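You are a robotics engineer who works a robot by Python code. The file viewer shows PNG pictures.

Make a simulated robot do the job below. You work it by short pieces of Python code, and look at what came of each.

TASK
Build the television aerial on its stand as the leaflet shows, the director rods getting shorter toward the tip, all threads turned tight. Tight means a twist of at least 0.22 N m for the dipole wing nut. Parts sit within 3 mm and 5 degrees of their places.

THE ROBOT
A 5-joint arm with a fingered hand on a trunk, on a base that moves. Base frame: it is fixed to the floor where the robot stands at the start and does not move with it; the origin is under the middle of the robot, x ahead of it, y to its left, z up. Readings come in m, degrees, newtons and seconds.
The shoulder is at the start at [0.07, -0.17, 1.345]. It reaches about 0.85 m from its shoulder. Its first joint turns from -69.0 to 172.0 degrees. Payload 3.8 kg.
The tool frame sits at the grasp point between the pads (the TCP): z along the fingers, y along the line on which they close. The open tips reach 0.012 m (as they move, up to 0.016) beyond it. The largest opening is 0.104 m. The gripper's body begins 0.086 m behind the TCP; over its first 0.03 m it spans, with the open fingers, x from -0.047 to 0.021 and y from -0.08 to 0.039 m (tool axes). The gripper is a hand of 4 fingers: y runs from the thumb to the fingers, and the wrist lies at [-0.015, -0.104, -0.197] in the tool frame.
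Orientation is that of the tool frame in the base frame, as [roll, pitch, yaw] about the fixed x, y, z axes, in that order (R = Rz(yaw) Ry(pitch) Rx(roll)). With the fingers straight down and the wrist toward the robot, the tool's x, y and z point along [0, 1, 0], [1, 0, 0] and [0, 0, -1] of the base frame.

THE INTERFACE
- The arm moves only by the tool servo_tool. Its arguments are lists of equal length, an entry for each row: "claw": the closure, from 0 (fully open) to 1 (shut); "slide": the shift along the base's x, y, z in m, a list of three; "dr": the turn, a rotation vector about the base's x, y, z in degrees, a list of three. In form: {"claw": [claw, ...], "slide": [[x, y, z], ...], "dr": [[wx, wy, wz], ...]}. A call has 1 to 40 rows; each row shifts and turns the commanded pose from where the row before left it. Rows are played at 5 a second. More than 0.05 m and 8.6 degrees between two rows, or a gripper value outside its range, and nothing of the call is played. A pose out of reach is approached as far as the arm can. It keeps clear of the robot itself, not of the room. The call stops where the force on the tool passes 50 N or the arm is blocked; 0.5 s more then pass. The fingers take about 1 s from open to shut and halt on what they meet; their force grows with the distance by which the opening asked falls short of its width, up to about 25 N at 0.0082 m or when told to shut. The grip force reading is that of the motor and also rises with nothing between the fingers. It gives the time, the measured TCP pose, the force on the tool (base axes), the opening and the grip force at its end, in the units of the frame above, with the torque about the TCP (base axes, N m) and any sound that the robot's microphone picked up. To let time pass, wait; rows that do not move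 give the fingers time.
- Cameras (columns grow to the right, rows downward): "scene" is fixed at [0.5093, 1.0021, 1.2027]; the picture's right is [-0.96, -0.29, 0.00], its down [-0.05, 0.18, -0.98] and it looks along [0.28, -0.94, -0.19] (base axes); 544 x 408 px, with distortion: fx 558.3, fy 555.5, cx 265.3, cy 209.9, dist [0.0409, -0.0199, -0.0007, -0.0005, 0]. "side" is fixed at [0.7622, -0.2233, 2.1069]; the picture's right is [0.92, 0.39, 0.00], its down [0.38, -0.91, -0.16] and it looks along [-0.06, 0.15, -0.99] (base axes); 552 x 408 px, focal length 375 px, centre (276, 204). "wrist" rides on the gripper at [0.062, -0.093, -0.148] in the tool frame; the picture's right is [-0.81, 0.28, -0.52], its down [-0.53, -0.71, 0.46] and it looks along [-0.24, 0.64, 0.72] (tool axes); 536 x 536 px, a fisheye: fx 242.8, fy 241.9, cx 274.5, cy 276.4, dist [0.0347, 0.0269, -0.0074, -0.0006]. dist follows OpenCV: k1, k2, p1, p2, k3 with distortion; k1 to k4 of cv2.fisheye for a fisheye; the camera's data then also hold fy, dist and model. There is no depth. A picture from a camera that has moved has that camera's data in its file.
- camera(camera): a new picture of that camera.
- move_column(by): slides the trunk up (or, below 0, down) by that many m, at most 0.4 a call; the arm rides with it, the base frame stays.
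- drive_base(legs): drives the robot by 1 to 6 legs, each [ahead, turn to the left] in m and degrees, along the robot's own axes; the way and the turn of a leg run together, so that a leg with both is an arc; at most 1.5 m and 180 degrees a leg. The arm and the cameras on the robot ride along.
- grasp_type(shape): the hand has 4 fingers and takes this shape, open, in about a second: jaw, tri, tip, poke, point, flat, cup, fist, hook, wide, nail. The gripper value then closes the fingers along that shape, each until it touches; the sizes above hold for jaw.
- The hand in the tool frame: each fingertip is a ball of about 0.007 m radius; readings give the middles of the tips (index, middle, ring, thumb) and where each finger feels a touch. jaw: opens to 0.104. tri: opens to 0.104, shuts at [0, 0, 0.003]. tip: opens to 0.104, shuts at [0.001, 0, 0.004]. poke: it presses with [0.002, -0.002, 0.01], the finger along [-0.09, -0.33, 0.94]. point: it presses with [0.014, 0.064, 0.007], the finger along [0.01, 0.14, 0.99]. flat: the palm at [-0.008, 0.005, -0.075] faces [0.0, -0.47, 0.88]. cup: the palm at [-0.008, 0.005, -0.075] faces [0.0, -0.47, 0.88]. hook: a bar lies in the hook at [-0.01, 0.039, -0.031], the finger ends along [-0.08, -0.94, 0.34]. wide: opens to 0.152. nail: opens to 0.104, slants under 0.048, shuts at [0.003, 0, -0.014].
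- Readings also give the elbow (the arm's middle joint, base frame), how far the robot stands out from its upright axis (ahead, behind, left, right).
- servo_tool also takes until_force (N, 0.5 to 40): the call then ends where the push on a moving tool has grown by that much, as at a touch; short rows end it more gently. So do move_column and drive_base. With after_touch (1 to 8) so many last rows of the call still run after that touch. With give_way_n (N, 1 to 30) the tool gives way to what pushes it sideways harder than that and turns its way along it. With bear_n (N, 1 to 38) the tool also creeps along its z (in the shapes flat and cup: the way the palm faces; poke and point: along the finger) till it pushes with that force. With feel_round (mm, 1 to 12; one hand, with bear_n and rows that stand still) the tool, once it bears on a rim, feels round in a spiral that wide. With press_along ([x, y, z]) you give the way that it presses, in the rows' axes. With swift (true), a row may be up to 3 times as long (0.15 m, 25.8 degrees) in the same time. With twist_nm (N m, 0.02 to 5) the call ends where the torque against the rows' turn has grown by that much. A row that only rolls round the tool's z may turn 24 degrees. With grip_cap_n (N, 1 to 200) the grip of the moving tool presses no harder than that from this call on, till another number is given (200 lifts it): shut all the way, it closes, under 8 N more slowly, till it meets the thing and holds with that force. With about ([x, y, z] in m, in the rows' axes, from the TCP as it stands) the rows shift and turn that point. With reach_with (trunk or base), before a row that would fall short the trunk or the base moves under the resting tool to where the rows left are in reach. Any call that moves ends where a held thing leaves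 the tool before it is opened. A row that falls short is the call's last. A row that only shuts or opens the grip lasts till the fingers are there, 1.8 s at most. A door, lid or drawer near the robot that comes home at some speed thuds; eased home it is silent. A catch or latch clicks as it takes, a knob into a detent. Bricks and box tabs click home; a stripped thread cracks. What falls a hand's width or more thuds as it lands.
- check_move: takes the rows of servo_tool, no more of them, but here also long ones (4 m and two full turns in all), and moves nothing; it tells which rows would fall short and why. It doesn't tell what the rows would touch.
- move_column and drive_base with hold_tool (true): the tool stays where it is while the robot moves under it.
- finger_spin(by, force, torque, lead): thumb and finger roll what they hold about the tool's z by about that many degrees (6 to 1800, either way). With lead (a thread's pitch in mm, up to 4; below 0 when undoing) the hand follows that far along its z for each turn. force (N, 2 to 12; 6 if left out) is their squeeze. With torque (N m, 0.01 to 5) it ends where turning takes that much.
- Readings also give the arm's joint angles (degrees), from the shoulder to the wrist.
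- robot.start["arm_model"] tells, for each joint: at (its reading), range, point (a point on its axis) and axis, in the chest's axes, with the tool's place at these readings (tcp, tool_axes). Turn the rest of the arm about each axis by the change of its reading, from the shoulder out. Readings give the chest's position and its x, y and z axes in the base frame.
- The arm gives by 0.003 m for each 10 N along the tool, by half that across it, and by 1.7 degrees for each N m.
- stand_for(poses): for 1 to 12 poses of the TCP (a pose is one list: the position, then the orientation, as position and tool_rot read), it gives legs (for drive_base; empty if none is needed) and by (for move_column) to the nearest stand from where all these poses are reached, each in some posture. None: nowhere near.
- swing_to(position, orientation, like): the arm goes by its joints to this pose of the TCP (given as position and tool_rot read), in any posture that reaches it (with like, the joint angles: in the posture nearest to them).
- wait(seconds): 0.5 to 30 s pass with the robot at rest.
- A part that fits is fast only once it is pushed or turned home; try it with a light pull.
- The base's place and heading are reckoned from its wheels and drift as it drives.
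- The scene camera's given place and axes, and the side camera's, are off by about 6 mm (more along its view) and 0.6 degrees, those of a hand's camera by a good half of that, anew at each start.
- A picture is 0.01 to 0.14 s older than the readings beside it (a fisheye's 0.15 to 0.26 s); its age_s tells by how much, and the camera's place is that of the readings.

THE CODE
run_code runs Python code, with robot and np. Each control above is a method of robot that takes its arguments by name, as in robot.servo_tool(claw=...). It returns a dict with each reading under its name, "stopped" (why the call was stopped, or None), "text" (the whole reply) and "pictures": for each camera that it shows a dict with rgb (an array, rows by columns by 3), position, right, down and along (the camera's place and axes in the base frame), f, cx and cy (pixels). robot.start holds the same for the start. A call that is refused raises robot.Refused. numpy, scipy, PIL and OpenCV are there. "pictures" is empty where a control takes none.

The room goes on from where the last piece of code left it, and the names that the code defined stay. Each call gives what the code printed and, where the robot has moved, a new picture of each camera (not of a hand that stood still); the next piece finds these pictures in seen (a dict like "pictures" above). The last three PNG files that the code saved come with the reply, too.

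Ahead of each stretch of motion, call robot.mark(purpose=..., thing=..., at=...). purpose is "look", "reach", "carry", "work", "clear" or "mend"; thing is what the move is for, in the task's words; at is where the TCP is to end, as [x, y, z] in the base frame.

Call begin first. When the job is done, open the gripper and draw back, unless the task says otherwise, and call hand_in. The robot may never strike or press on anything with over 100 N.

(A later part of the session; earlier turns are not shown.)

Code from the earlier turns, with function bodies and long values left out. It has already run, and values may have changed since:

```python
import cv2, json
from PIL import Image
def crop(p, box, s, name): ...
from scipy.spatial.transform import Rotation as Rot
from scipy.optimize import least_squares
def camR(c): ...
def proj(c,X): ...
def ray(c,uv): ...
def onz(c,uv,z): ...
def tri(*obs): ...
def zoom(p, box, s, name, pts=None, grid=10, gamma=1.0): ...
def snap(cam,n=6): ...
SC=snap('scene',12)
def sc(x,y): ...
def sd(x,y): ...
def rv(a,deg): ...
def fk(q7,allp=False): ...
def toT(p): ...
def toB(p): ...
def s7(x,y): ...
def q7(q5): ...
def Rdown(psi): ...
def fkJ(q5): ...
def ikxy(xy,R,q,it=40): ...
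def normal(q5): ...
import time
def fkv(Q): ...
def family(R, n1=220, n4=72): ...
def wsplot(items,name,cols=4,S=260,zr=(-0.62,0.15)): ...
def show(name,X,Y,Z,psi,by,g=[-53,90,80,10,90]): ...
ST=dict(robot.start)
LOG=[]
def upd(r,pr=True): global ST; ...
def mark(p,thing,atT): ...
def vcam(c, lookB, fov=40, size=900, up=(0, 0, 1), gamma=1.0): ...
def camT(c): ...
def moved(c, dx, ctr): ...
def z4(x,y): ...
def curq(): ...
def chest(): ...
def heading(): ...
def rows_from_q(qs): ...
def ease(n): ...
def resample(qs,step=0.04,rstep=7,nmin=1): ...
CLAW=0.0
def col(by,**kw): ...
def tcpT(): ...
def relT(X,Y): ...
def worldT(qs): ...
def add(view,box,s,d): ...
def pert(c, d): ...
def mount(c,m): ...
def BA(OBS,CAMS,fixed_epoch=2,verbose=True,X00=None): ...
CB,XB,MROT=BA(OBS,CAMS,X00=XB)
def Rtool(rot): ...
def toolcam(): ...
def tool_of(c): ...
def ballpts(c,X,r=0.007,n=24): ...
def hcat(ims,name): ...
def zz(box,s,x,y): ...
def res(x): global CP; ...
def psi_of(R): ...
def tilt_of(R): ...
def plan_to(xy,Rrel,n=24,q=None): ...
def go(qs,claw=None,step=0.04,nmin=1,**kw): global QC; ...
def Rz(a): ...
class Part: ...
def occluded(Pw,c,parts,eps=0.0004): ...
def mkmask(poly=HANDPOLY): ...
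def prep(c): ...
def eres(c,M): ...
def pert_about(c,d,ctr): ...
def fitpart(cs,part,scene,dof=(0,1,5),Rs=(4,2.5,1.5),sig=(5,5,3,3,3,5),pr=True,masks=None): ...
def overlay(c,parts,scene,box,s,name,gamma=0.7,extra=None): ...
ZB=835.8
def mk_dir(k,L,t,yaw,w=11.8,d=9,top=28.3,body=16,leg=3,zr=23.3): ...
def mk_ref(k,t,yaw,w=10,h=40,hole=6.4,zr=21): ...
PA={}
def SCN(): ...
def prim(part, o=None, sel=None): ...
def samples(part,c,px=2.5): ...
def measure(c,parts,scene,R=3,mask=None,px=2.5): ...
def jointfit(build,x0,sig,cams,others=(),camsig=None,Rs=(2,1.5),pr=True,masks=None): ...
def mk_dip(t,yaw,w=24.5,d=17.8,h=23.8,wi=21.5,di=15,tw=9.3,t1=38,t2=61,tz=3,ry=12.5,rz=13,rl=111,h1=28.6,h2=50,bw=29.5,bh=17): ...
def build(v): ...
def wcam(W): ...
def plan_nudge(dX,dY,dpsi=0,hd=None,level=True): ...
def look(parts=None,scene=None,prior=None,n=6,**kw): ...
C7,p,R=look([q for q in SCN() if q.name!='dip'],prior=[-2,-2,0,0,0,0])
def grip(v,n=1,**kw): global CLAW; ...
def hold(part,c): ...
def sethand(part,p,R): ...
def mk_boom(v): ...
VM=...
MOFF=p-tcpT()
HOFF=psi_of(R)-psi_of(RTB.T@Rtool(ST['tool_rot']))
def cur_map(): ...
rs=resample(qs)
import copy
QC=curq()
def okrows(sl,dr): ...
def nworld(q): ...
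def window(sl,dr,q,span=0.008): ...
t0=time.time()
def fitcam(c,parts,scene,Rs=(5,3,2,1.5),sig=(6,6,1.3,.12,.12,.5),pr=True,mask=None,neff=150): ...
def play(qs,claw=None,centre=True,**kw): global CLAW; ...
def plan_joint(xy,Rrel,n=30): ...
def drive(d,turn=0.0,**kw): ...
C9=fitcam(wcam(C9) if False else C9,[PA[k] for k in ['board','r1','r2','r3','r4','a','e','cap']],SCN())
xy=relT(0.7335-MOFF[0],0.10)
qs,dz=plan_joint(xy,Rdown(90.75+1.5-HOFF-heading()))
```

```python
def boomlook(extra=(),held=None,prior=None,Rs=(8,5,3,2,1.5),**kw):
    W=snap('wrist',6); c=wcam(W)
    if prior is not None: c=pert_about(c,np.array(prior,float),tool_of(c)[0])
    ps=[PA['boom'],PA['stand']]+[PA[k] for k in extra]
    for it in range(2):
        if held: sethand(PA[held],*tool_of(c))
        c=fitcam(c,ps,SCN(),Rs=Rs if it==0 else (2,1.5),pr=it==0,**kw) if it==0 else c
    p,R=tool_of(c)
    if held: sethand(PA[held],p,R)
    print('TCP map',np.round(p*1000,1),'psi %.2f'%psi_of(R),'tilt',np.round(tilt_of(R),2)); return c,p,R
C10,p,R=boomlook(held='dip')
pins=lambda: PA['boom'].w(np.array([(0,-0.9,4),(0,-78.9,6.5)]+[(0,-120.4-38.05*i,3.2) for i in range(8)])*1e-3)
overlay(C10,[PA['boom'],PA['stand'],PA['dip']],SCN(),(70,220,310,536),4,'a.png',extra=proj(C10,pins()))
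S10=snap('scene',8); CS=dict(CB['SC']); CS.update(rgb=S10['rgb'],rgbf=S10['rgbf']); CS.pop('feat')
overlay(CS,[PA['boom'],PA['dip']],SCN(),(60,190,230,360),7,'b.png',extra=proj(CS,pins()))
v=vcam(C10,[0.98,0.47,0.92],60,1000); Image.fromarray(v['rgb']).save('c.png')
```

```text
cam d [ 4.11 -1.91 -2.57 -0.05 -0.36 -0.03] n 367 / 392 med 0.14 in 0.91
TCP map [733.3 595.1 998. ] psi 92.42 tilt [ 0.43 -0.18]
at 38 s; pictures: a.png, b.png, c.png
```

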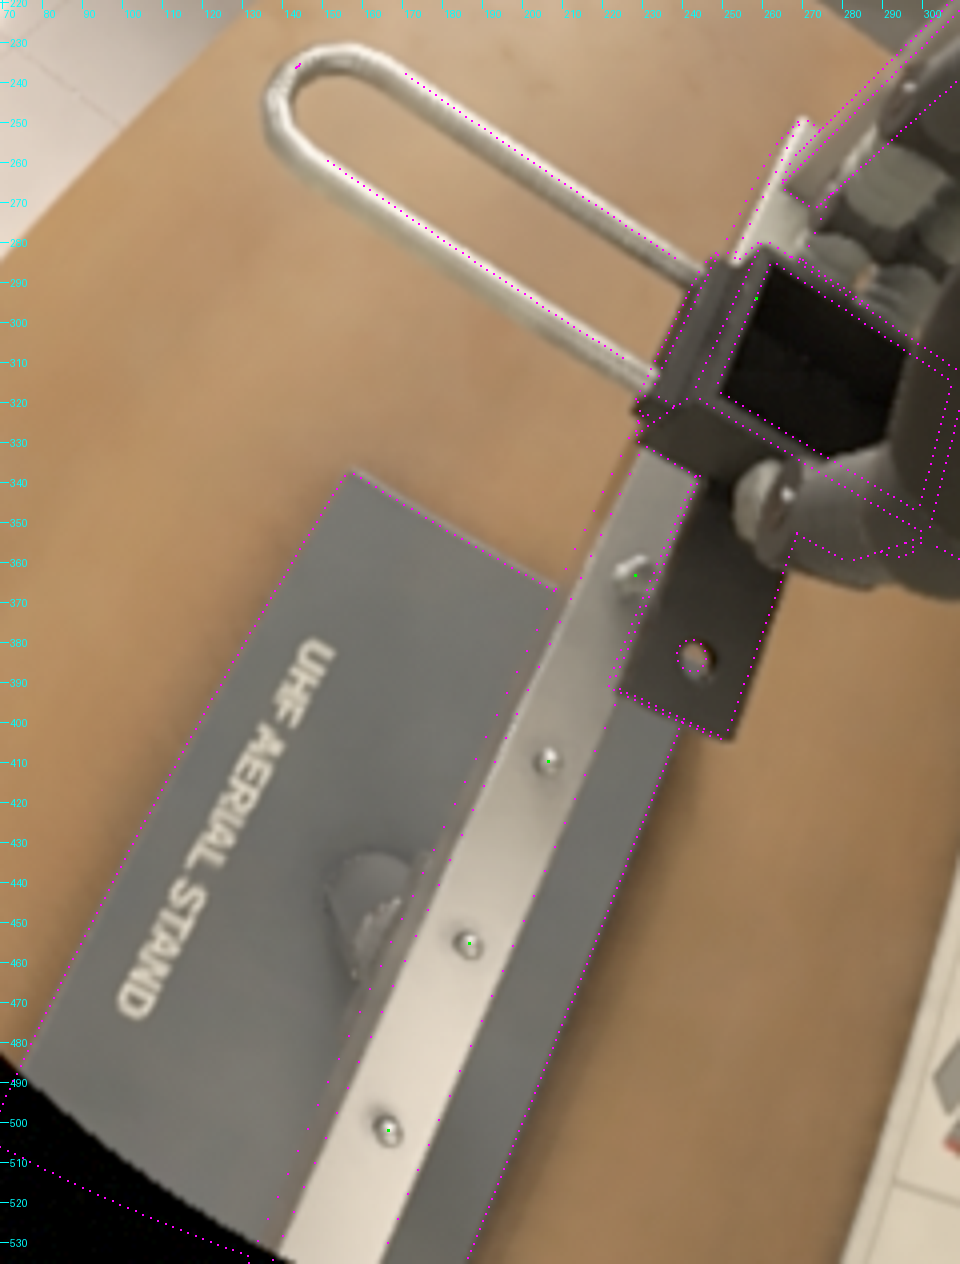

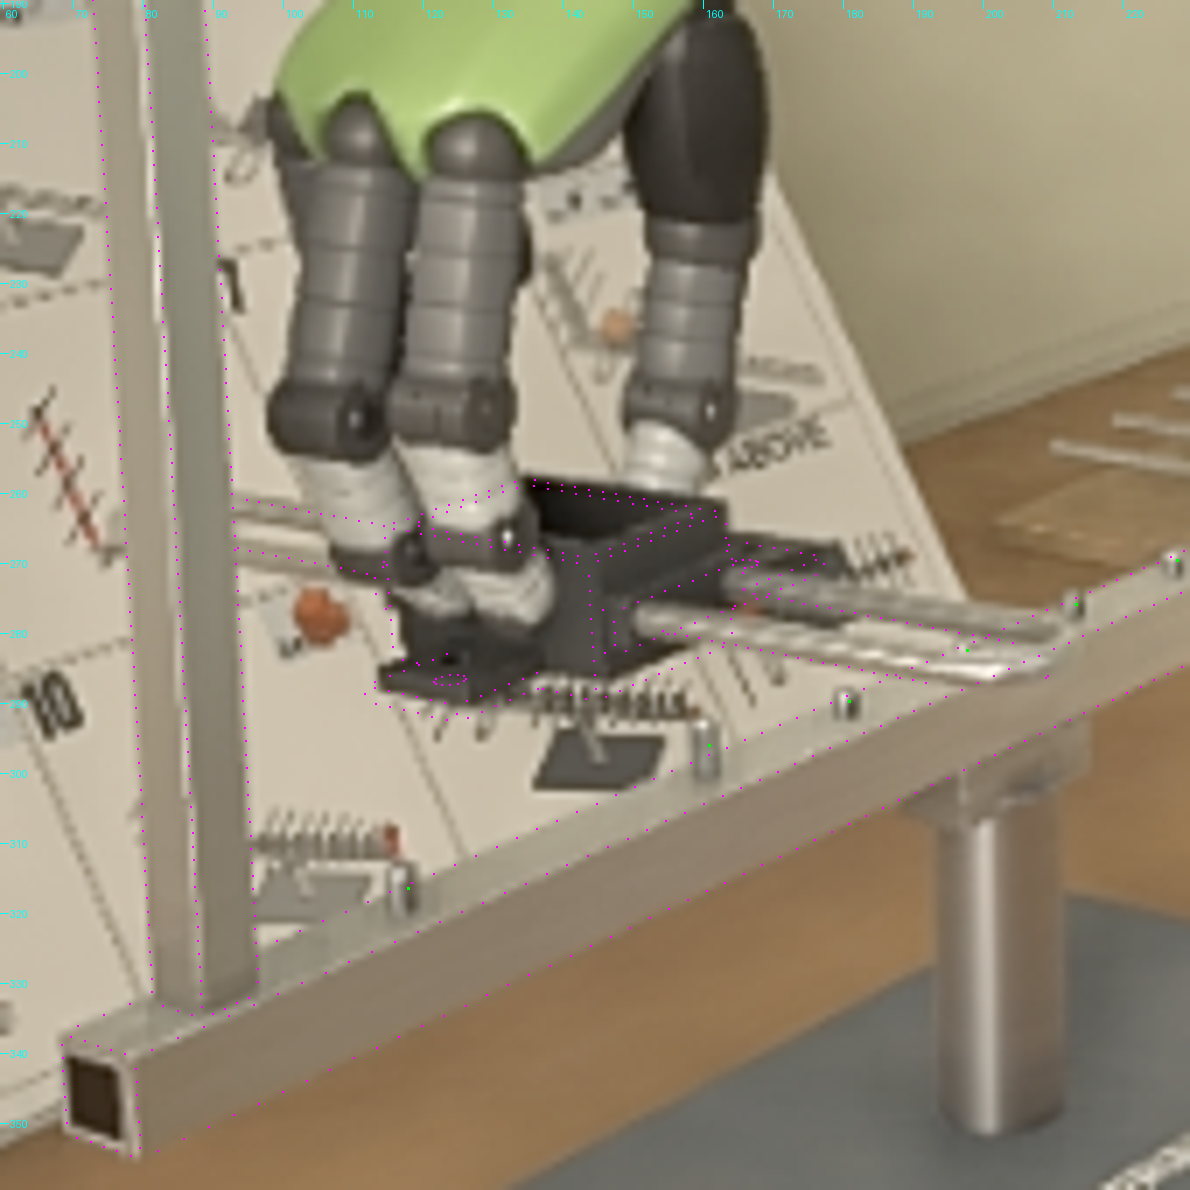

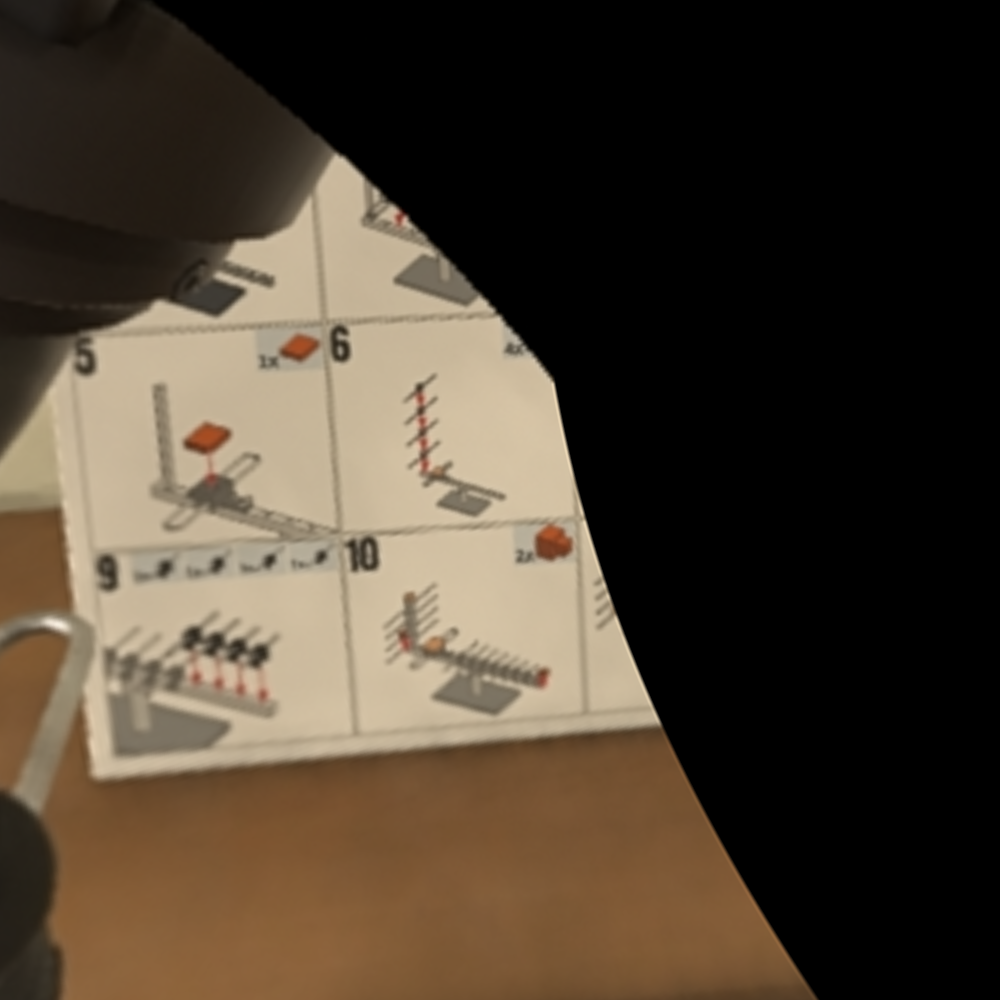

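```python
def scam(n=8):
    S=snap('scene',n); c=dict(CB['SC']); c.update(rgb=S['rgb'],rgbf=S['rgbf']); c.pop('feat',None); return prep(c)
CB['SC']['rgbf']=SC['rgbf']; CB['SC'].pop('feat',None); prep(CB['SC'])
VM2,cs=jointfit(mk_boom,VM,{'*':1,'a':.01,'x':.01,'y':.01,'z':.01},[CB['SC'],C10,CB['W1'],CB['W3']],others=[PA['dip']],camsig=[[.3,.3,.3,.02,.02,.02],[1,1,1,.05,.05,.05],[1,1,1,.05,.05,.05],[1,1,1,.05,.05,.05]],Rs=(2,1.5))
VM=VM2; CB['SC']=cs[0]; C10=cs[1]
for q in mk_boom(VM): PA[q.name]=q
CS=scam()
def rectmask(c,excl=(),incl=None):
    H,W=c['rgb'].shape[:2]; m=np.ones((H,W),np.uint8)
    if incl is not None: m[:]=0; cv2.fillPoly(m,[np.array(incl,np.int32)],1)
    for e in excl: cv2.fillPoly(m,[np.array(e,np.int32)],0)
    return m>0
mS=rectmask(CS,[[(95,200),(135,200),(135,262),(140,272),(137,281),(113,279),(96,252)],[(146,200),(168,200),(164,257),(147,259)]])
sethand(PA['dip'],*tool_of(C10))
fitpart([C10,CS],PA['dip'],SCN(),dof=range(6),Rs=(4,2.5,1.5),sig=(3,3,3,3,3,3),masks=[None,mS])
hcat([overlay(CS,[PA['boom'],PA['dip']],SCN(),(90,245,220,325),7,None)],'b.png')
overlay(C10,[PA['boom'],PA['stand'],PA['dip']],SCN(),(190,270,380,430),6,'a.png',gamma=0.5)
```

```text
{'x': 728.25, 'y': 641.74, 'z': 944.28, 'a': 0.76, 'w': 8.77, 'y0': -404.08, 'y1': 66.24, 'pw': 5.98, 'py': 44.11, 'ph': 171.11, 'sw': 64.55, 'sy0': -278.19, 'sy1': -60.56, 'sz': -104.73, 'st': 10.58} n 1899 med 0.17
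[[-0.02 -0.03  0.02  0.    0.   -0.  ]
 [-0.06  0.16 -0.01 -0.01 -0.02 -0.01]
 [-0.04  0.11 -0.01  0.   -0.   -0.  ]
 [-0.76  0.08  0.26 -0.17 -0.4  -0.  ]]
fit [-0.43 -1.44  2.02  0.06  0.68  1.44] dip t=[734.5 593.5 980. ] rpy=[-0.77  1.74  2.38] n 720 / 756 med 0.29 in 0.66
at 38 s; pictures: b.png, a.png
```

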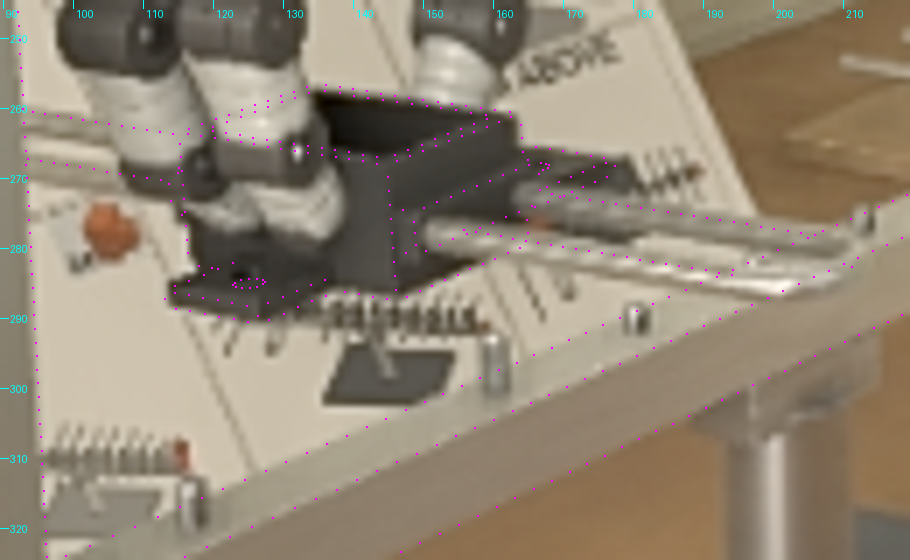

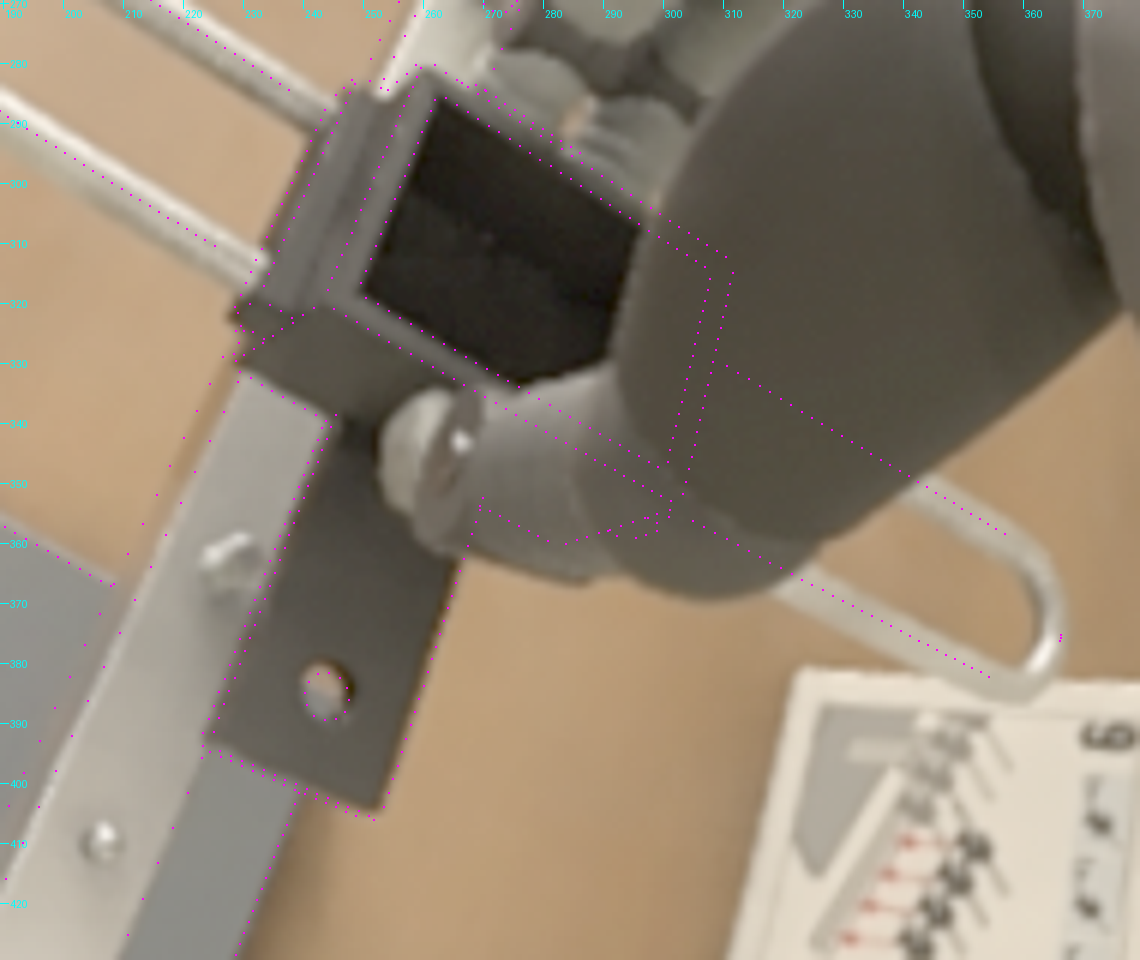

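```python
_m2=measure
def measure(c,parts,scene,R=3,mask=None,px=2.5):
    ok=lambda p: getattr(p,'tags',None) is None or c.get('tag') in p.tags
    return _m2(c,[p for p in parts if ok(p)],[p for p in scene if ok(p)],R,mask,px)
def mk_dip(t,yaw,w=25,d=18,h=25,wi=22,di=15,tw=11,t1=38,t2=61,tz=4,ry=12,rz=13,rl=112,h1=28,h2=50,bw=29.5,bh=17,bl=9,bd=17,hr=3):
    return Part('dip',t,yaw,boxes=[(-w,w,-d,d,0,h),(-tw,tw,-t2,t1,0,tz),(-bw,bw,-bd,bd,bl,bh)],
      rods=[(sx*32,sy*ry,rz,sx*(rl-ry),sy*ry,rz,2.5) for sx in (-1,1) for sy in (-1,1)]+[(sx*rl,-3.7,rz,sx*rl,3.7,rz,2.5) for sx in (-1,1)],
      segs=[(-wi,-di,h,wi,-di,h),(wi,-di,h,wi,di,h),(wi,di,h,-wi,di,h),(-wi,di,h,-wi,-di,h)],circs=[(0,h1,tz,hr),(0,-h2,tz,hr)])
def posed(part,v,k,tags):
    part.t=np.array([v[k+'x'],v[k+'y'],v[k+'z']])*1e-3; part.R=Rot.from_euler('xyz',[v[k+'r'],v[k+'p'],v[k+'a']],degrees=True).as_matrix(); part.tags=tags; return part
def P6(k,t,rpy): return dict(zip([k+s for s in 'xyzrpa'],list(t)+list(rpy)))
DD=dict(w=25,d=18,h=25,wi=22,di=15,tw=11,t1=38,t2=61,tz=4,ry=12,rz=13,rl=112,h1=28,h2=50,bw=29.5,bh=17,bl=9,bd=17,hr=3)
x0={**DD,**P6('A',(933.1,-295.7,ZB),(0,0,4.3)),**P6('B',(947.9,-269.1,ZB),(0,0,3.4)),**P6('C',(734.5,593.5,980),(-.8,1,2))}
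sig={'*':1.5,**{k+s:0.01 for k in 'AB' for s in 'zrp'},'Cx':3,'Cy':3,'Cz':3,'Cr':3,'Cp':3,'Ca':3}
CB['W4']['tag']=CB['W5']['tag']='A'; C7['tag']='B'; C10['tag']=CS['tag']='C'
bld=lambda v:[posed(mk_dip((0,0,0),0,**{k:v[k] for k in DD}),v,k,k) for k in 'ABC']
mS=rectmask(CS,[[(95,200),(135,200),(135,262),(139,272),(136,280),(113,278),(96,252)],[(146,200),(168,200),(164,257),(147,259)],[(163,262),(215,262),(215,282),(163,270)],[(132,288),(160,288),(160,305),(132,305)]])
v,_=jointfit(bld,x0,sig,[CB['W4'],CB['W5'],C7,C10,CS],others=[PA['boom']],masks=[None]*4+[mS],Rs=(3,2,1.5))
DD={k:v[k] for k in DD}; d=bld(v)[2]; d.tags=None; PA['dip']=d
hcat([overlay(CS,[PA['boom'],PA['dip']],SCN(),(90,245,220,325),7,None)],'b.png')
overlay(C10,[PA['boom'],PA['stand'],PA['dip']],SCN(),(130,225,380,430),5,'a.png',gamma=0.5)
```

```text
{'w': 25.14, 'd': 17.95, 'h': 25.19, 'wi': 21.92, 'di': 14.82, 'tw': 11.38, 't1': 37.97, 't2': 60.48, 'tz': 1.33, 'ry': 12.05, 'rz': 12.82, 'rl': 112.12, 'h1': 28.16, 'h2': 50.29, 'bw': 29.86, 'bh': 15.7, 'bl': 7.57, 'bd': 16.26, 'hr': 2.67, 'Ax': 933.22, 'Ay': -295.71, 'Az': 835.8, 'Ar': 0.0, 'Ap': 0.0, 'Aa': 4.23, 'Bx': 948.14, 'By': -269.03, 'Bz': 835.8, 'Br': 0.0, 'Bp': 0.0, 'Ba': 3.35, 'Cx': 734.9, 'Cy': 593.56, 'Cz': 980.23, 'Cr': -0.59, 'Cp': 1.39, 'Ca': 2.21} n 1679 med 0.17
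at 38 s; pictures: b.png, a.png
```

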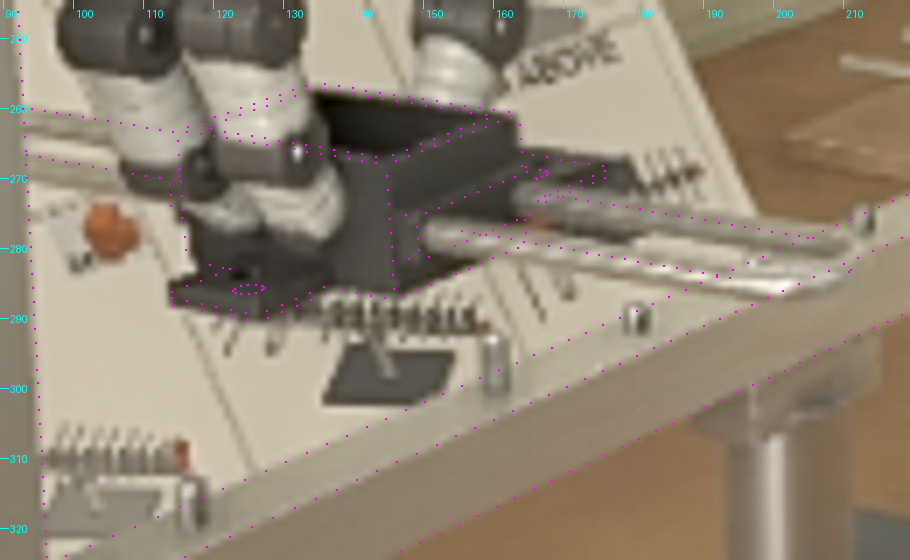

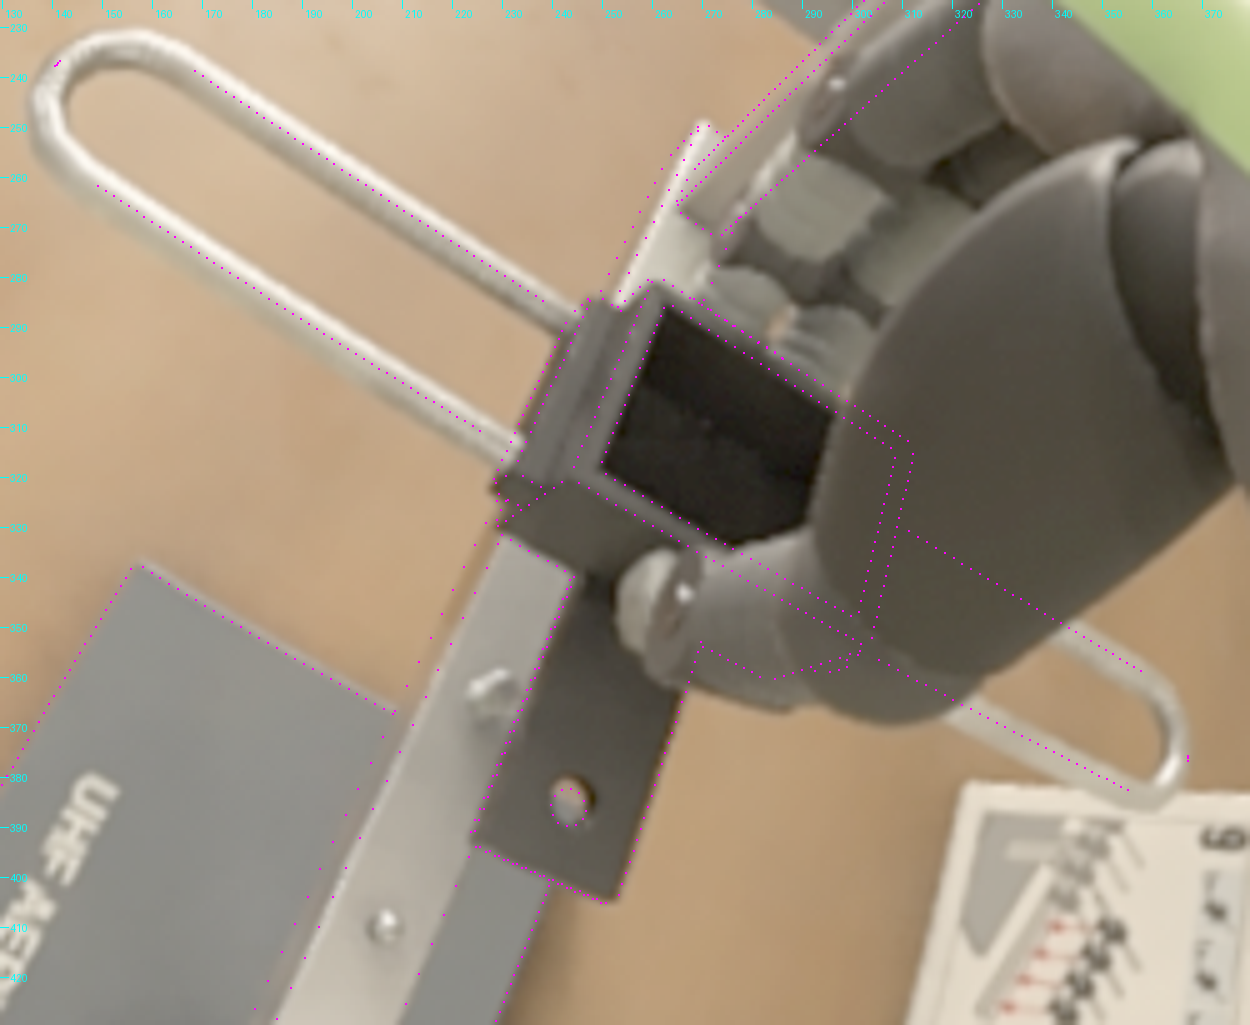

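```python
def prim(part,o=None,sel=None,f=243):
    out=[]; use=[]; n=0
    for b in part.boxes:
        B=b.reshape(3,2)
        for ax in range(3):
            i,j=[k for k in range(3) if k!=ax]
            for si in (0,1):
                for sj in (0,1):
                    a=np.zeros(3); a[i]=B[i,si]; a[j]=B[j,sj]; e=a.copy(); a[ax]=B[ax,0]; e[ax]=B[ax,1]
                    if sel is not None: u=sel[n]
                    else:
                        di=(o[i]-B[i,si])*(2*si-1); dj=(o[j]-B[j,sj])*(2*sj-1); u=di>0 or dj>0
                        if di>0 and dj>0:
                            m=a.copy(); m[ax]=np.clip(o[ax],B[ax,0],B[ax,1]); D=np.linalg.norm(o-m); h=np.hypot(di,dj)
                            u=min((B[j,1]-B[j,0])*di/h,(B[i,1]-B[i,0])*dj/h)/D*FPX[0]>3.2
                    use.append(u); n+=1
                    if u: out.append((a,e,0,0,0.0008))
    for s in part.segs: out.append((s[:3],s[3:6],0,0,0.0004))
    for s in part.rods: out.append((s[:3],s[3:6],1,s[6],0.003))
    for s in part.circs:
        P=[s[:3]+s[3]*1.02*np.array([np.cos(t),np.sin(t),0]) for t in np.linspace(0,2*np.pi,13)]
        for a,e in zip(P[:-1],P[1:]): out.append((a,e,0,0,0))
    return out,use
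FPX=[243]; _s2=samples
def samples(part,c,px=2.5): FPX[0]=c['f']; return _s2(part,c,px)
x0.update(v); x0['tz']=3.5; sig['tz']=0.3
v,_=jointfit(bld,x0,sig,[CB['W4'],CB['W5'],C7,C10,CS],others=[PA['boom']],masks=[None]*4+[mS],Rs=(2,1.5))
DD={k:v[k] for k in DD}; d=bld(v)[2]; d.tags=None; PA['dip']=d
hold(PA['dip'],C10)
def align(part,pt_local,target,yaw,p):
    # shift of the TCP that brings the part's point to target with that yaw
    dpsi=yaw-part.yaw(); w=part.w(pt_local); w2=p+Rz(dpsi)@(w-p); d=target-w2; print('align d',np.round(d*1000,2),'dpsi %.2f'%dpsi); return d,dpsi
p,R=tool_of(C10)
TG=PA['boom'].w([0,-0.0399,0]); PL=[0,(DD['h1']-DD['h2'])/2000,0]
d,dpsi=align(PA['dip'],PL,TG,0.76,p)
qs,dz=plan_nudge(d[0],d[1],dpsi,level=False)
mark('carry','dipole',[0.733,0.616,0.958])
go(qs,nmin=3)
col(d[2]+0.017-dz)
C11,p,R=boomlook(held='dip',prior=np.r_[C10['d'][:3],0,0,0] if 'd' in C10 else None,sig=(4,4,2,.25,.25,.4))
CS=scam()
print(PA['dip'].info())
overlay(CS,[PA['boom'],PA['dip']],SCN(),(80,255,200,340),9,'b.png')
overlay(C11,[PA['boom'],PA['stand'],PA['dip']],SCN(),(200,300,300,440),8,'a.png',gamma=0.5,extra=proj(C11,pins()))
```

```text
{'w': 24.97, 'd': 17.94, 'h': 25.35, 'wi': 21.84, 'di': 14.81, 'tw': 11.0, 't1': 37.77, 't2': 60.26, 'tz': 4.1, 'ry': 12.04, 'rz': 12.94, 'rl': 111.91, 'h1': 28.57, 'h2': 50.4, 'bw': 29.7, 'bh': 16.11, 'bl': 7.69, 'bd': 16.24, 'hr': 2.94, 'Ax': 933.12, 'Ay': -295.69, 'Az': 835.8, 'Ar': 0.0, 'Ap': 0.0, 'Aa': 4.27, 'Bx': 947.95, 'By': -269.15, 'Bz': 835.8, 'Br': 0.0, 'Bp': 0.0, 'Ba': 3.33, 'Cx': 734.7, 'Cy': 593.47, 'Cz': 980.11, 'Cr': -0.66, 'Cp': 1.55, 'Ca': 2.26} n 1466 med 0.15
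in hand [-1.2 -1.7 17.9] [-0.45  1.99 -0.14]
align d [ -6.03  19.32 -35.96] dpsi -1.50
t 38.8 stop: None | T [0.7276 0.6181 1.0075] rot [-180.0, -0.1, 165.9] F [0.3, 1.3, -1.0] tq [-0.03, -0.01, 0.01] gap 0.0313 gf 16.1
t 39.8 stop: None | T [0.7278 0.6174 0.9747] rot [-179.9, 0.0, 165.9] F [0.1, -0.1, -0.8] tq [-0.02, 0.01, 0.03] gap 0.0313 gf 16.1
cam d [ 1.2  -3.21  0.29  0.   -0.4  -0.06] n 314 / 329 med 0.13 in 0.95
TCP map [728.  612.7 978.5] psi 90.76 tilt [ 0.36 -0.05]
dip t=[729.4 611.  960.6] rpy=[-0.5   1.63  0.62]
at 40 s; pictures: scene, wrist, side, b.png, a.png
```

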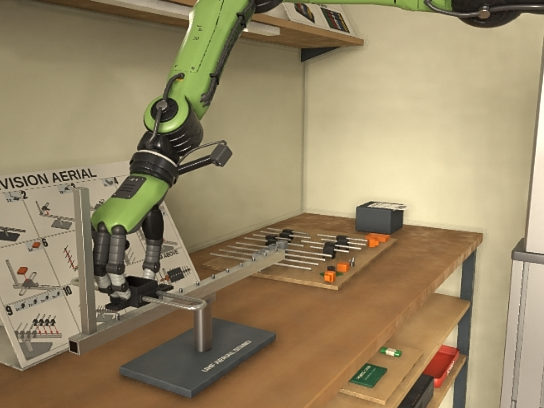

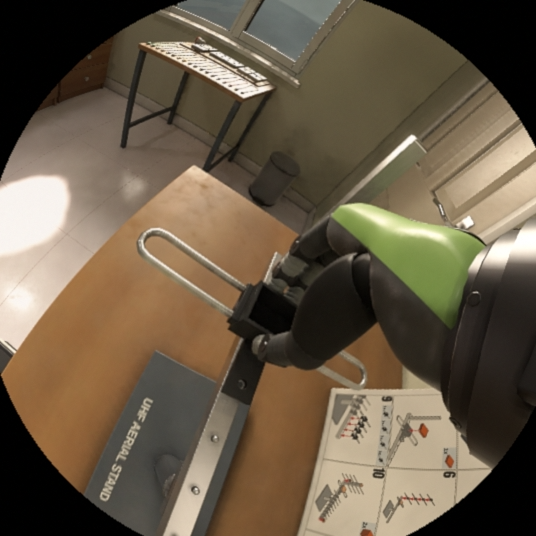

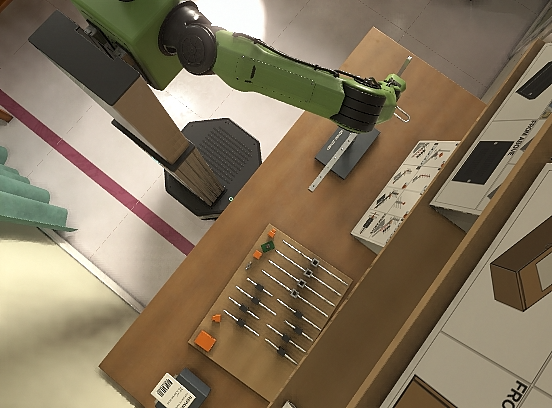

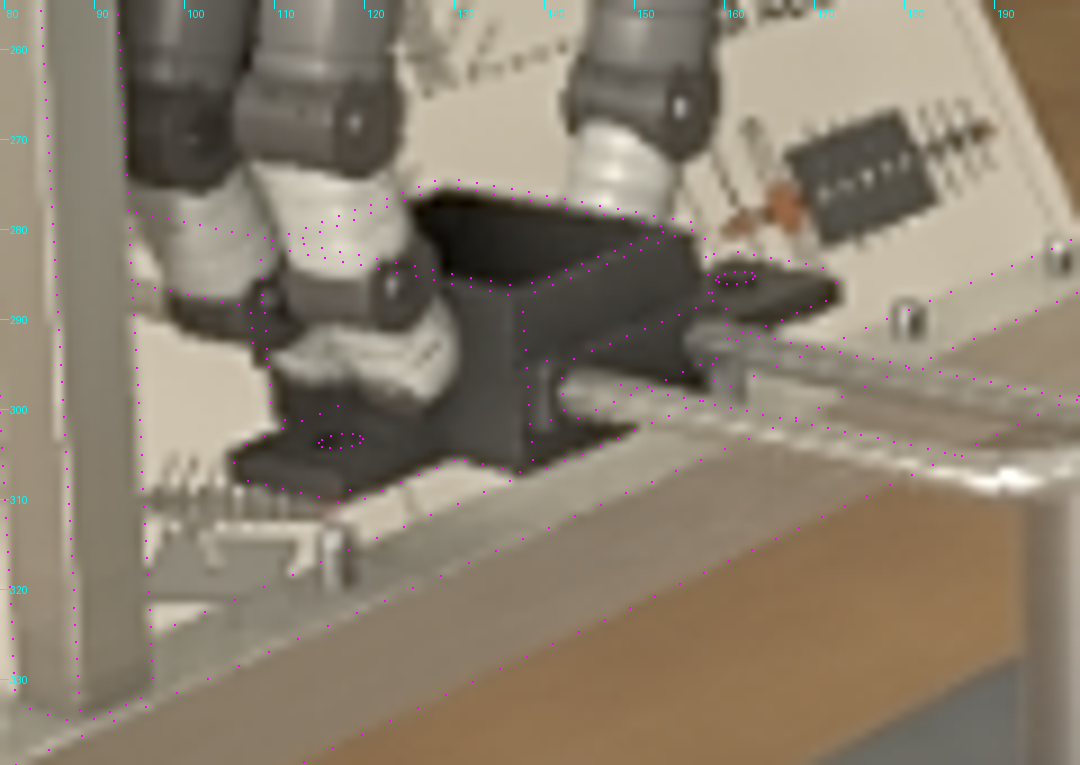

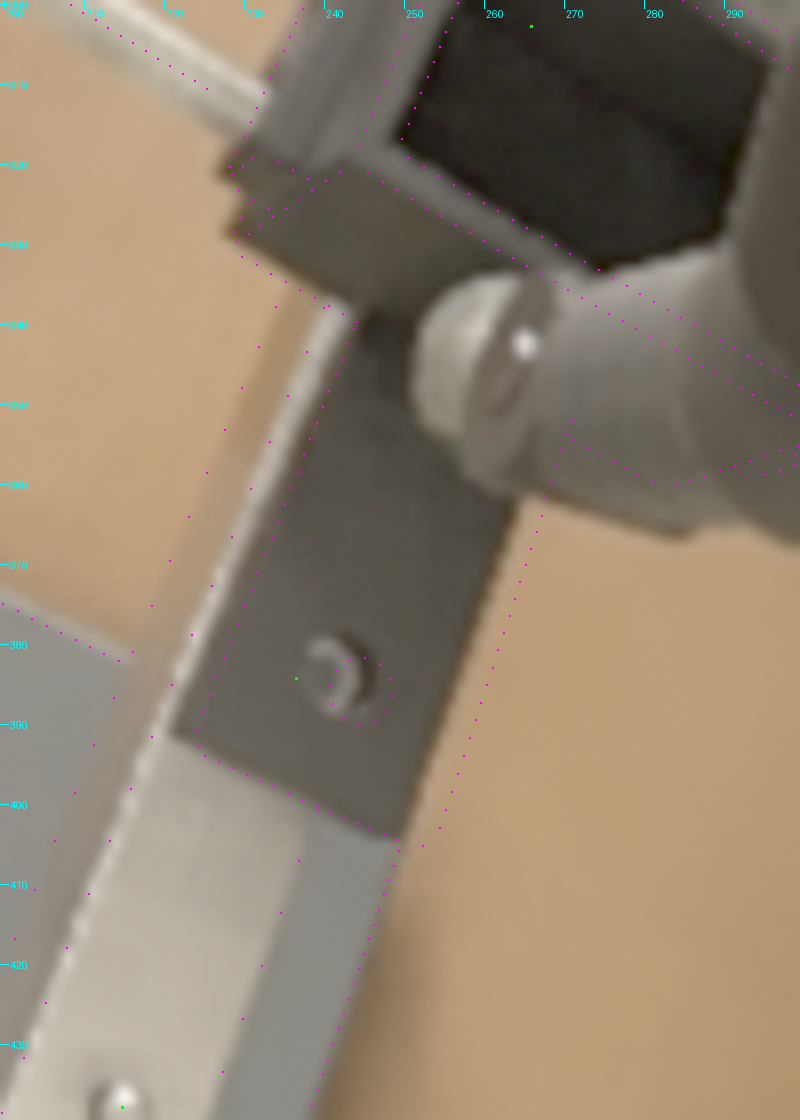

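```python
mS=rectmask(CS,[[(90,200),(125,200),(126,282),(132,292),(129,301),(108,298),(92,280)],[(140,200),(165,200),(157,277),(142,277)],[(92,305),(104,305),(114,311),(114,325),(92,325)],[(157,262),(195,262),(195,282),(157,282)]])
fitpart([C11,CS],PA['dip'],SCN(),dof=range(6),Rs=(4,2.5,1.5),sig=(2,2,2,2,2,2),masks=[None,mS])
hold(PA['dip'],C11)
print('holes in boom frame',np.round(PA['boom'].l(PA['dip'].w(np.array([[0,DD['h1'],2],[0,-DD['h2'],2]])*1e-3))*1000,2))
hcat([overlay(CS,[PA['boom'],PA['dip']],SCN(),(100,270,180,325),10,None,extra=proj(CS,pins())),overlay(C11,[PA['boom'],PA['stand'],PA['dip']],SCN(),(205,360,265,445),8,None,gamma=0.5,extra=proj(C11,PA['boom'].w([[0,-0.0789,0.013],[0,-0.1204,0.0032]])))],'a.png')
```

```text
fit [-0.37  0.04 -0.38  0.29 -0.04 -1.73] dip t=[729.  611.1 960.2] rpy=[-0.21  1.59 -1.1 ] n 642 / 673 med 0.17 in 0.80
in hand [-0.9 -1.7 18.3] [-0.17  1.95 -1.86]
holes in boom frame [[  1.33  -2.11  17.86]
 [ -1.23 -81.04  18.15]]
at 40 s; pictures: a.png
```

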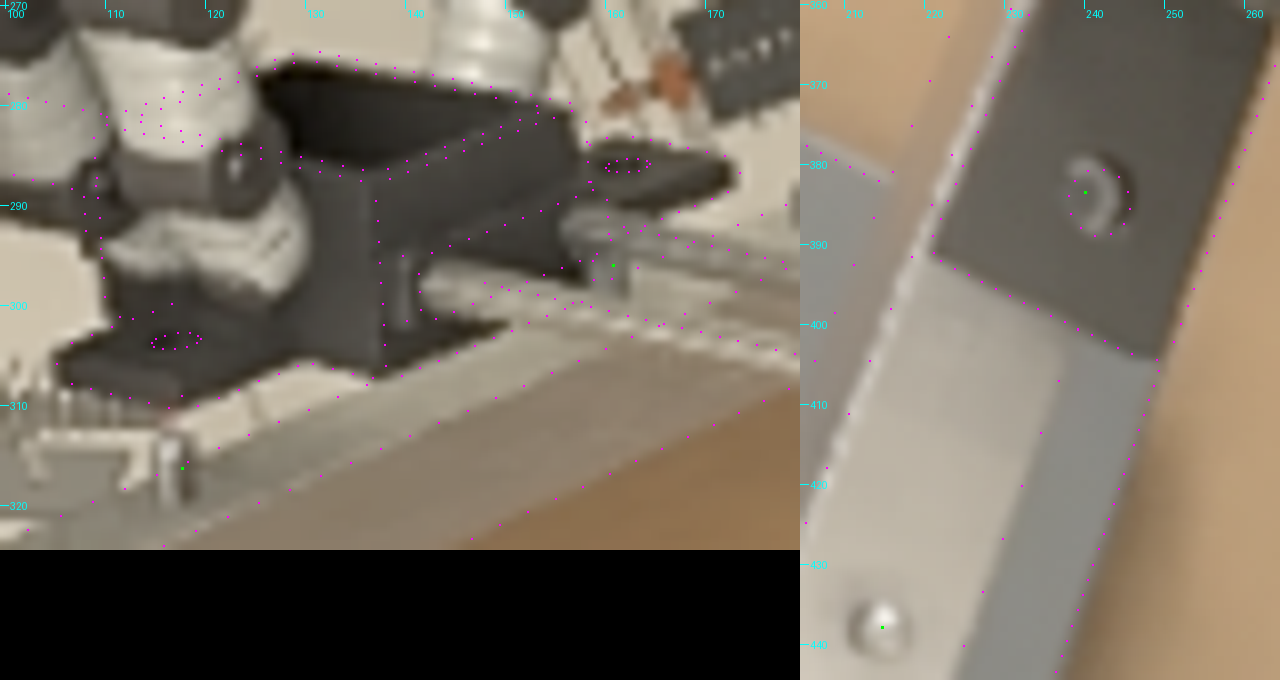

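```python
TG=PA['boom'].w([0,-0.0397,0]); PL=[0,(DD['h1']-DD['h2'])/2000,0]
d,dpsi=align(PA['dip'],PL,TG,0.76,p)
qs,dz=plan_nudge(d[0],d[1],dpsi,level=False)
go(qs,nmin=3)
def diplook():
    global C11,p,R,CS
    C11,p,R=boomlook(held='dip',prior=[1,-3,0,0,-.3,0],sig=(4,4,2,.25,.25,.4),Rs=(4,2.5,1.5))
    CS=scam(); fitpart([C11,CS],PA['dip'],SCN(),dof=range(6),Rs=(4,2.5,1.5),sig=(2,2,2,2,2,2),masks=[None,mS]); hold(PA['dip'],C11)
    print('holes in boom frame',np.round(PA['boom'].l(PA['dip'].w(np.array([[0,DD['h1'],0],[0,-DD['h2'],0]])*1e-3))*1000,2))
    hcat([overlay(CS,[PA['boom'],PA['dip']],SCN(),(100,270,180,330),10,None,extra=proj(CS,pins())),overlay(C11,[PA['boom'],PA['stand'],PA['dip']],SCN(),(205,360,265,445),8,None,gamma=0.5,extra=proj(C11,PA['boom'].w([[0,-0.0789,0.013],[0,-0.1204,0.0032]])))],'a.png')
diplook()
```

```text
align d [ -0.42   1.85 -16.  ] dpsi 1.86
t 40.7 stop: None | T [0.7265 0.6186 0.977 ] rot [-179.9, -0.3, 167.6] F [0.1, 1.0, -1.0] tq [-0.01, 0.01, 0.03] gap 0.0308 gf 16.1
cam d [ 3.18 -1.69  0.16 -0.17 -0.92 -0.38] n 243 / 289 med 0.22 in 0.68
TCP map [725.2 613.6 983.3] psi 92.27 tilt [ 1.02 -0.45]
fit [ 0.07  0.95 -2.24 -0.69  1.64  0.08] dip t=[726.5 612.8 962.9] rpy=[-1.3   2.58  0.45] n 627 / 653 med 0.19 in 0.77
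in hand [-0.9 -0.7 20.5] [-0.85  3.59 -1.79]
holes in boom frame [[ -2.    -0.38  17.94]
 [ -2.35 -79.33  19.73]]
at 41 s; pictures: scene, wrist, side, a.png
```

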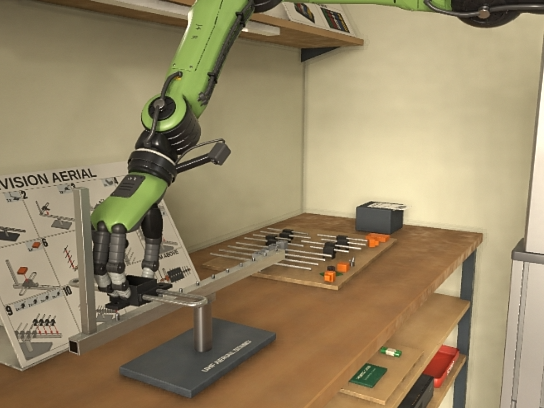

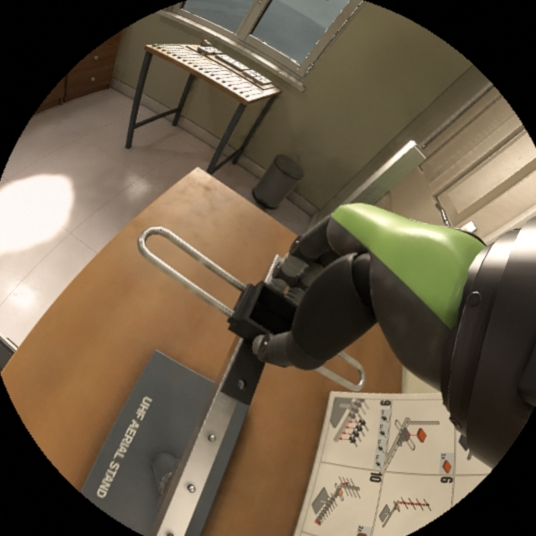

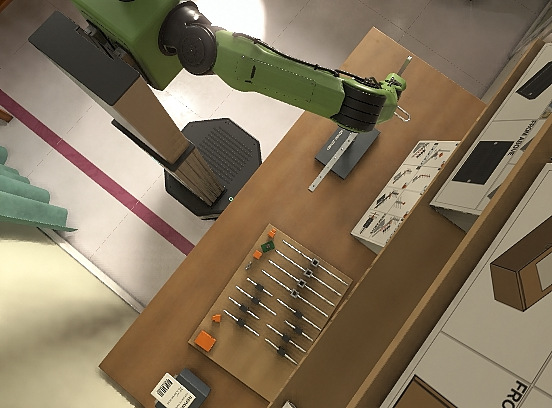

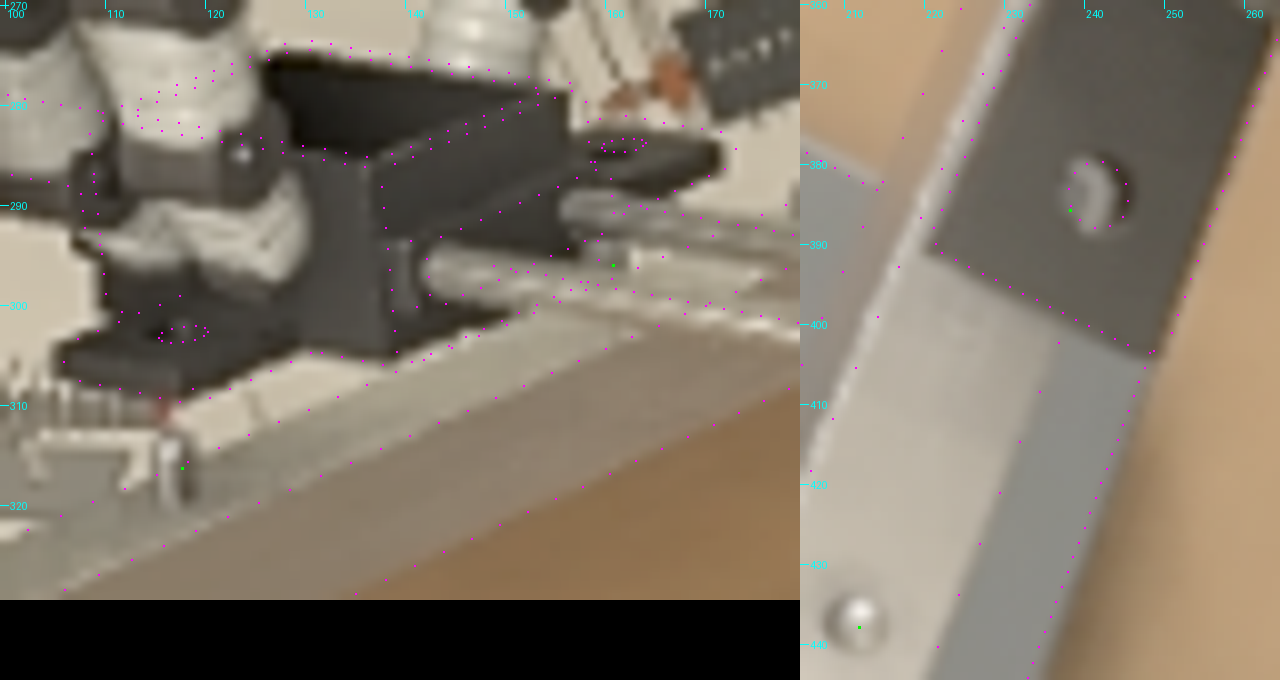

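```python
hcat([zoom(C10,(275,370,345,536),5,None),zoom(CB['SC'],(0,290,60,385),8,None),zoom(CB['SC'],(125,145,215,300),5,None)],'a.png')
for n in ['W3','W4','W5']: pass
hcat([zoom(CB['W4'],(290,110,460,220),4,None),zoom(CB['SD'],(340,130,470,255),5,None)],'b.png')
```

```text
at 41 s; pictures: a.png, b.png
```

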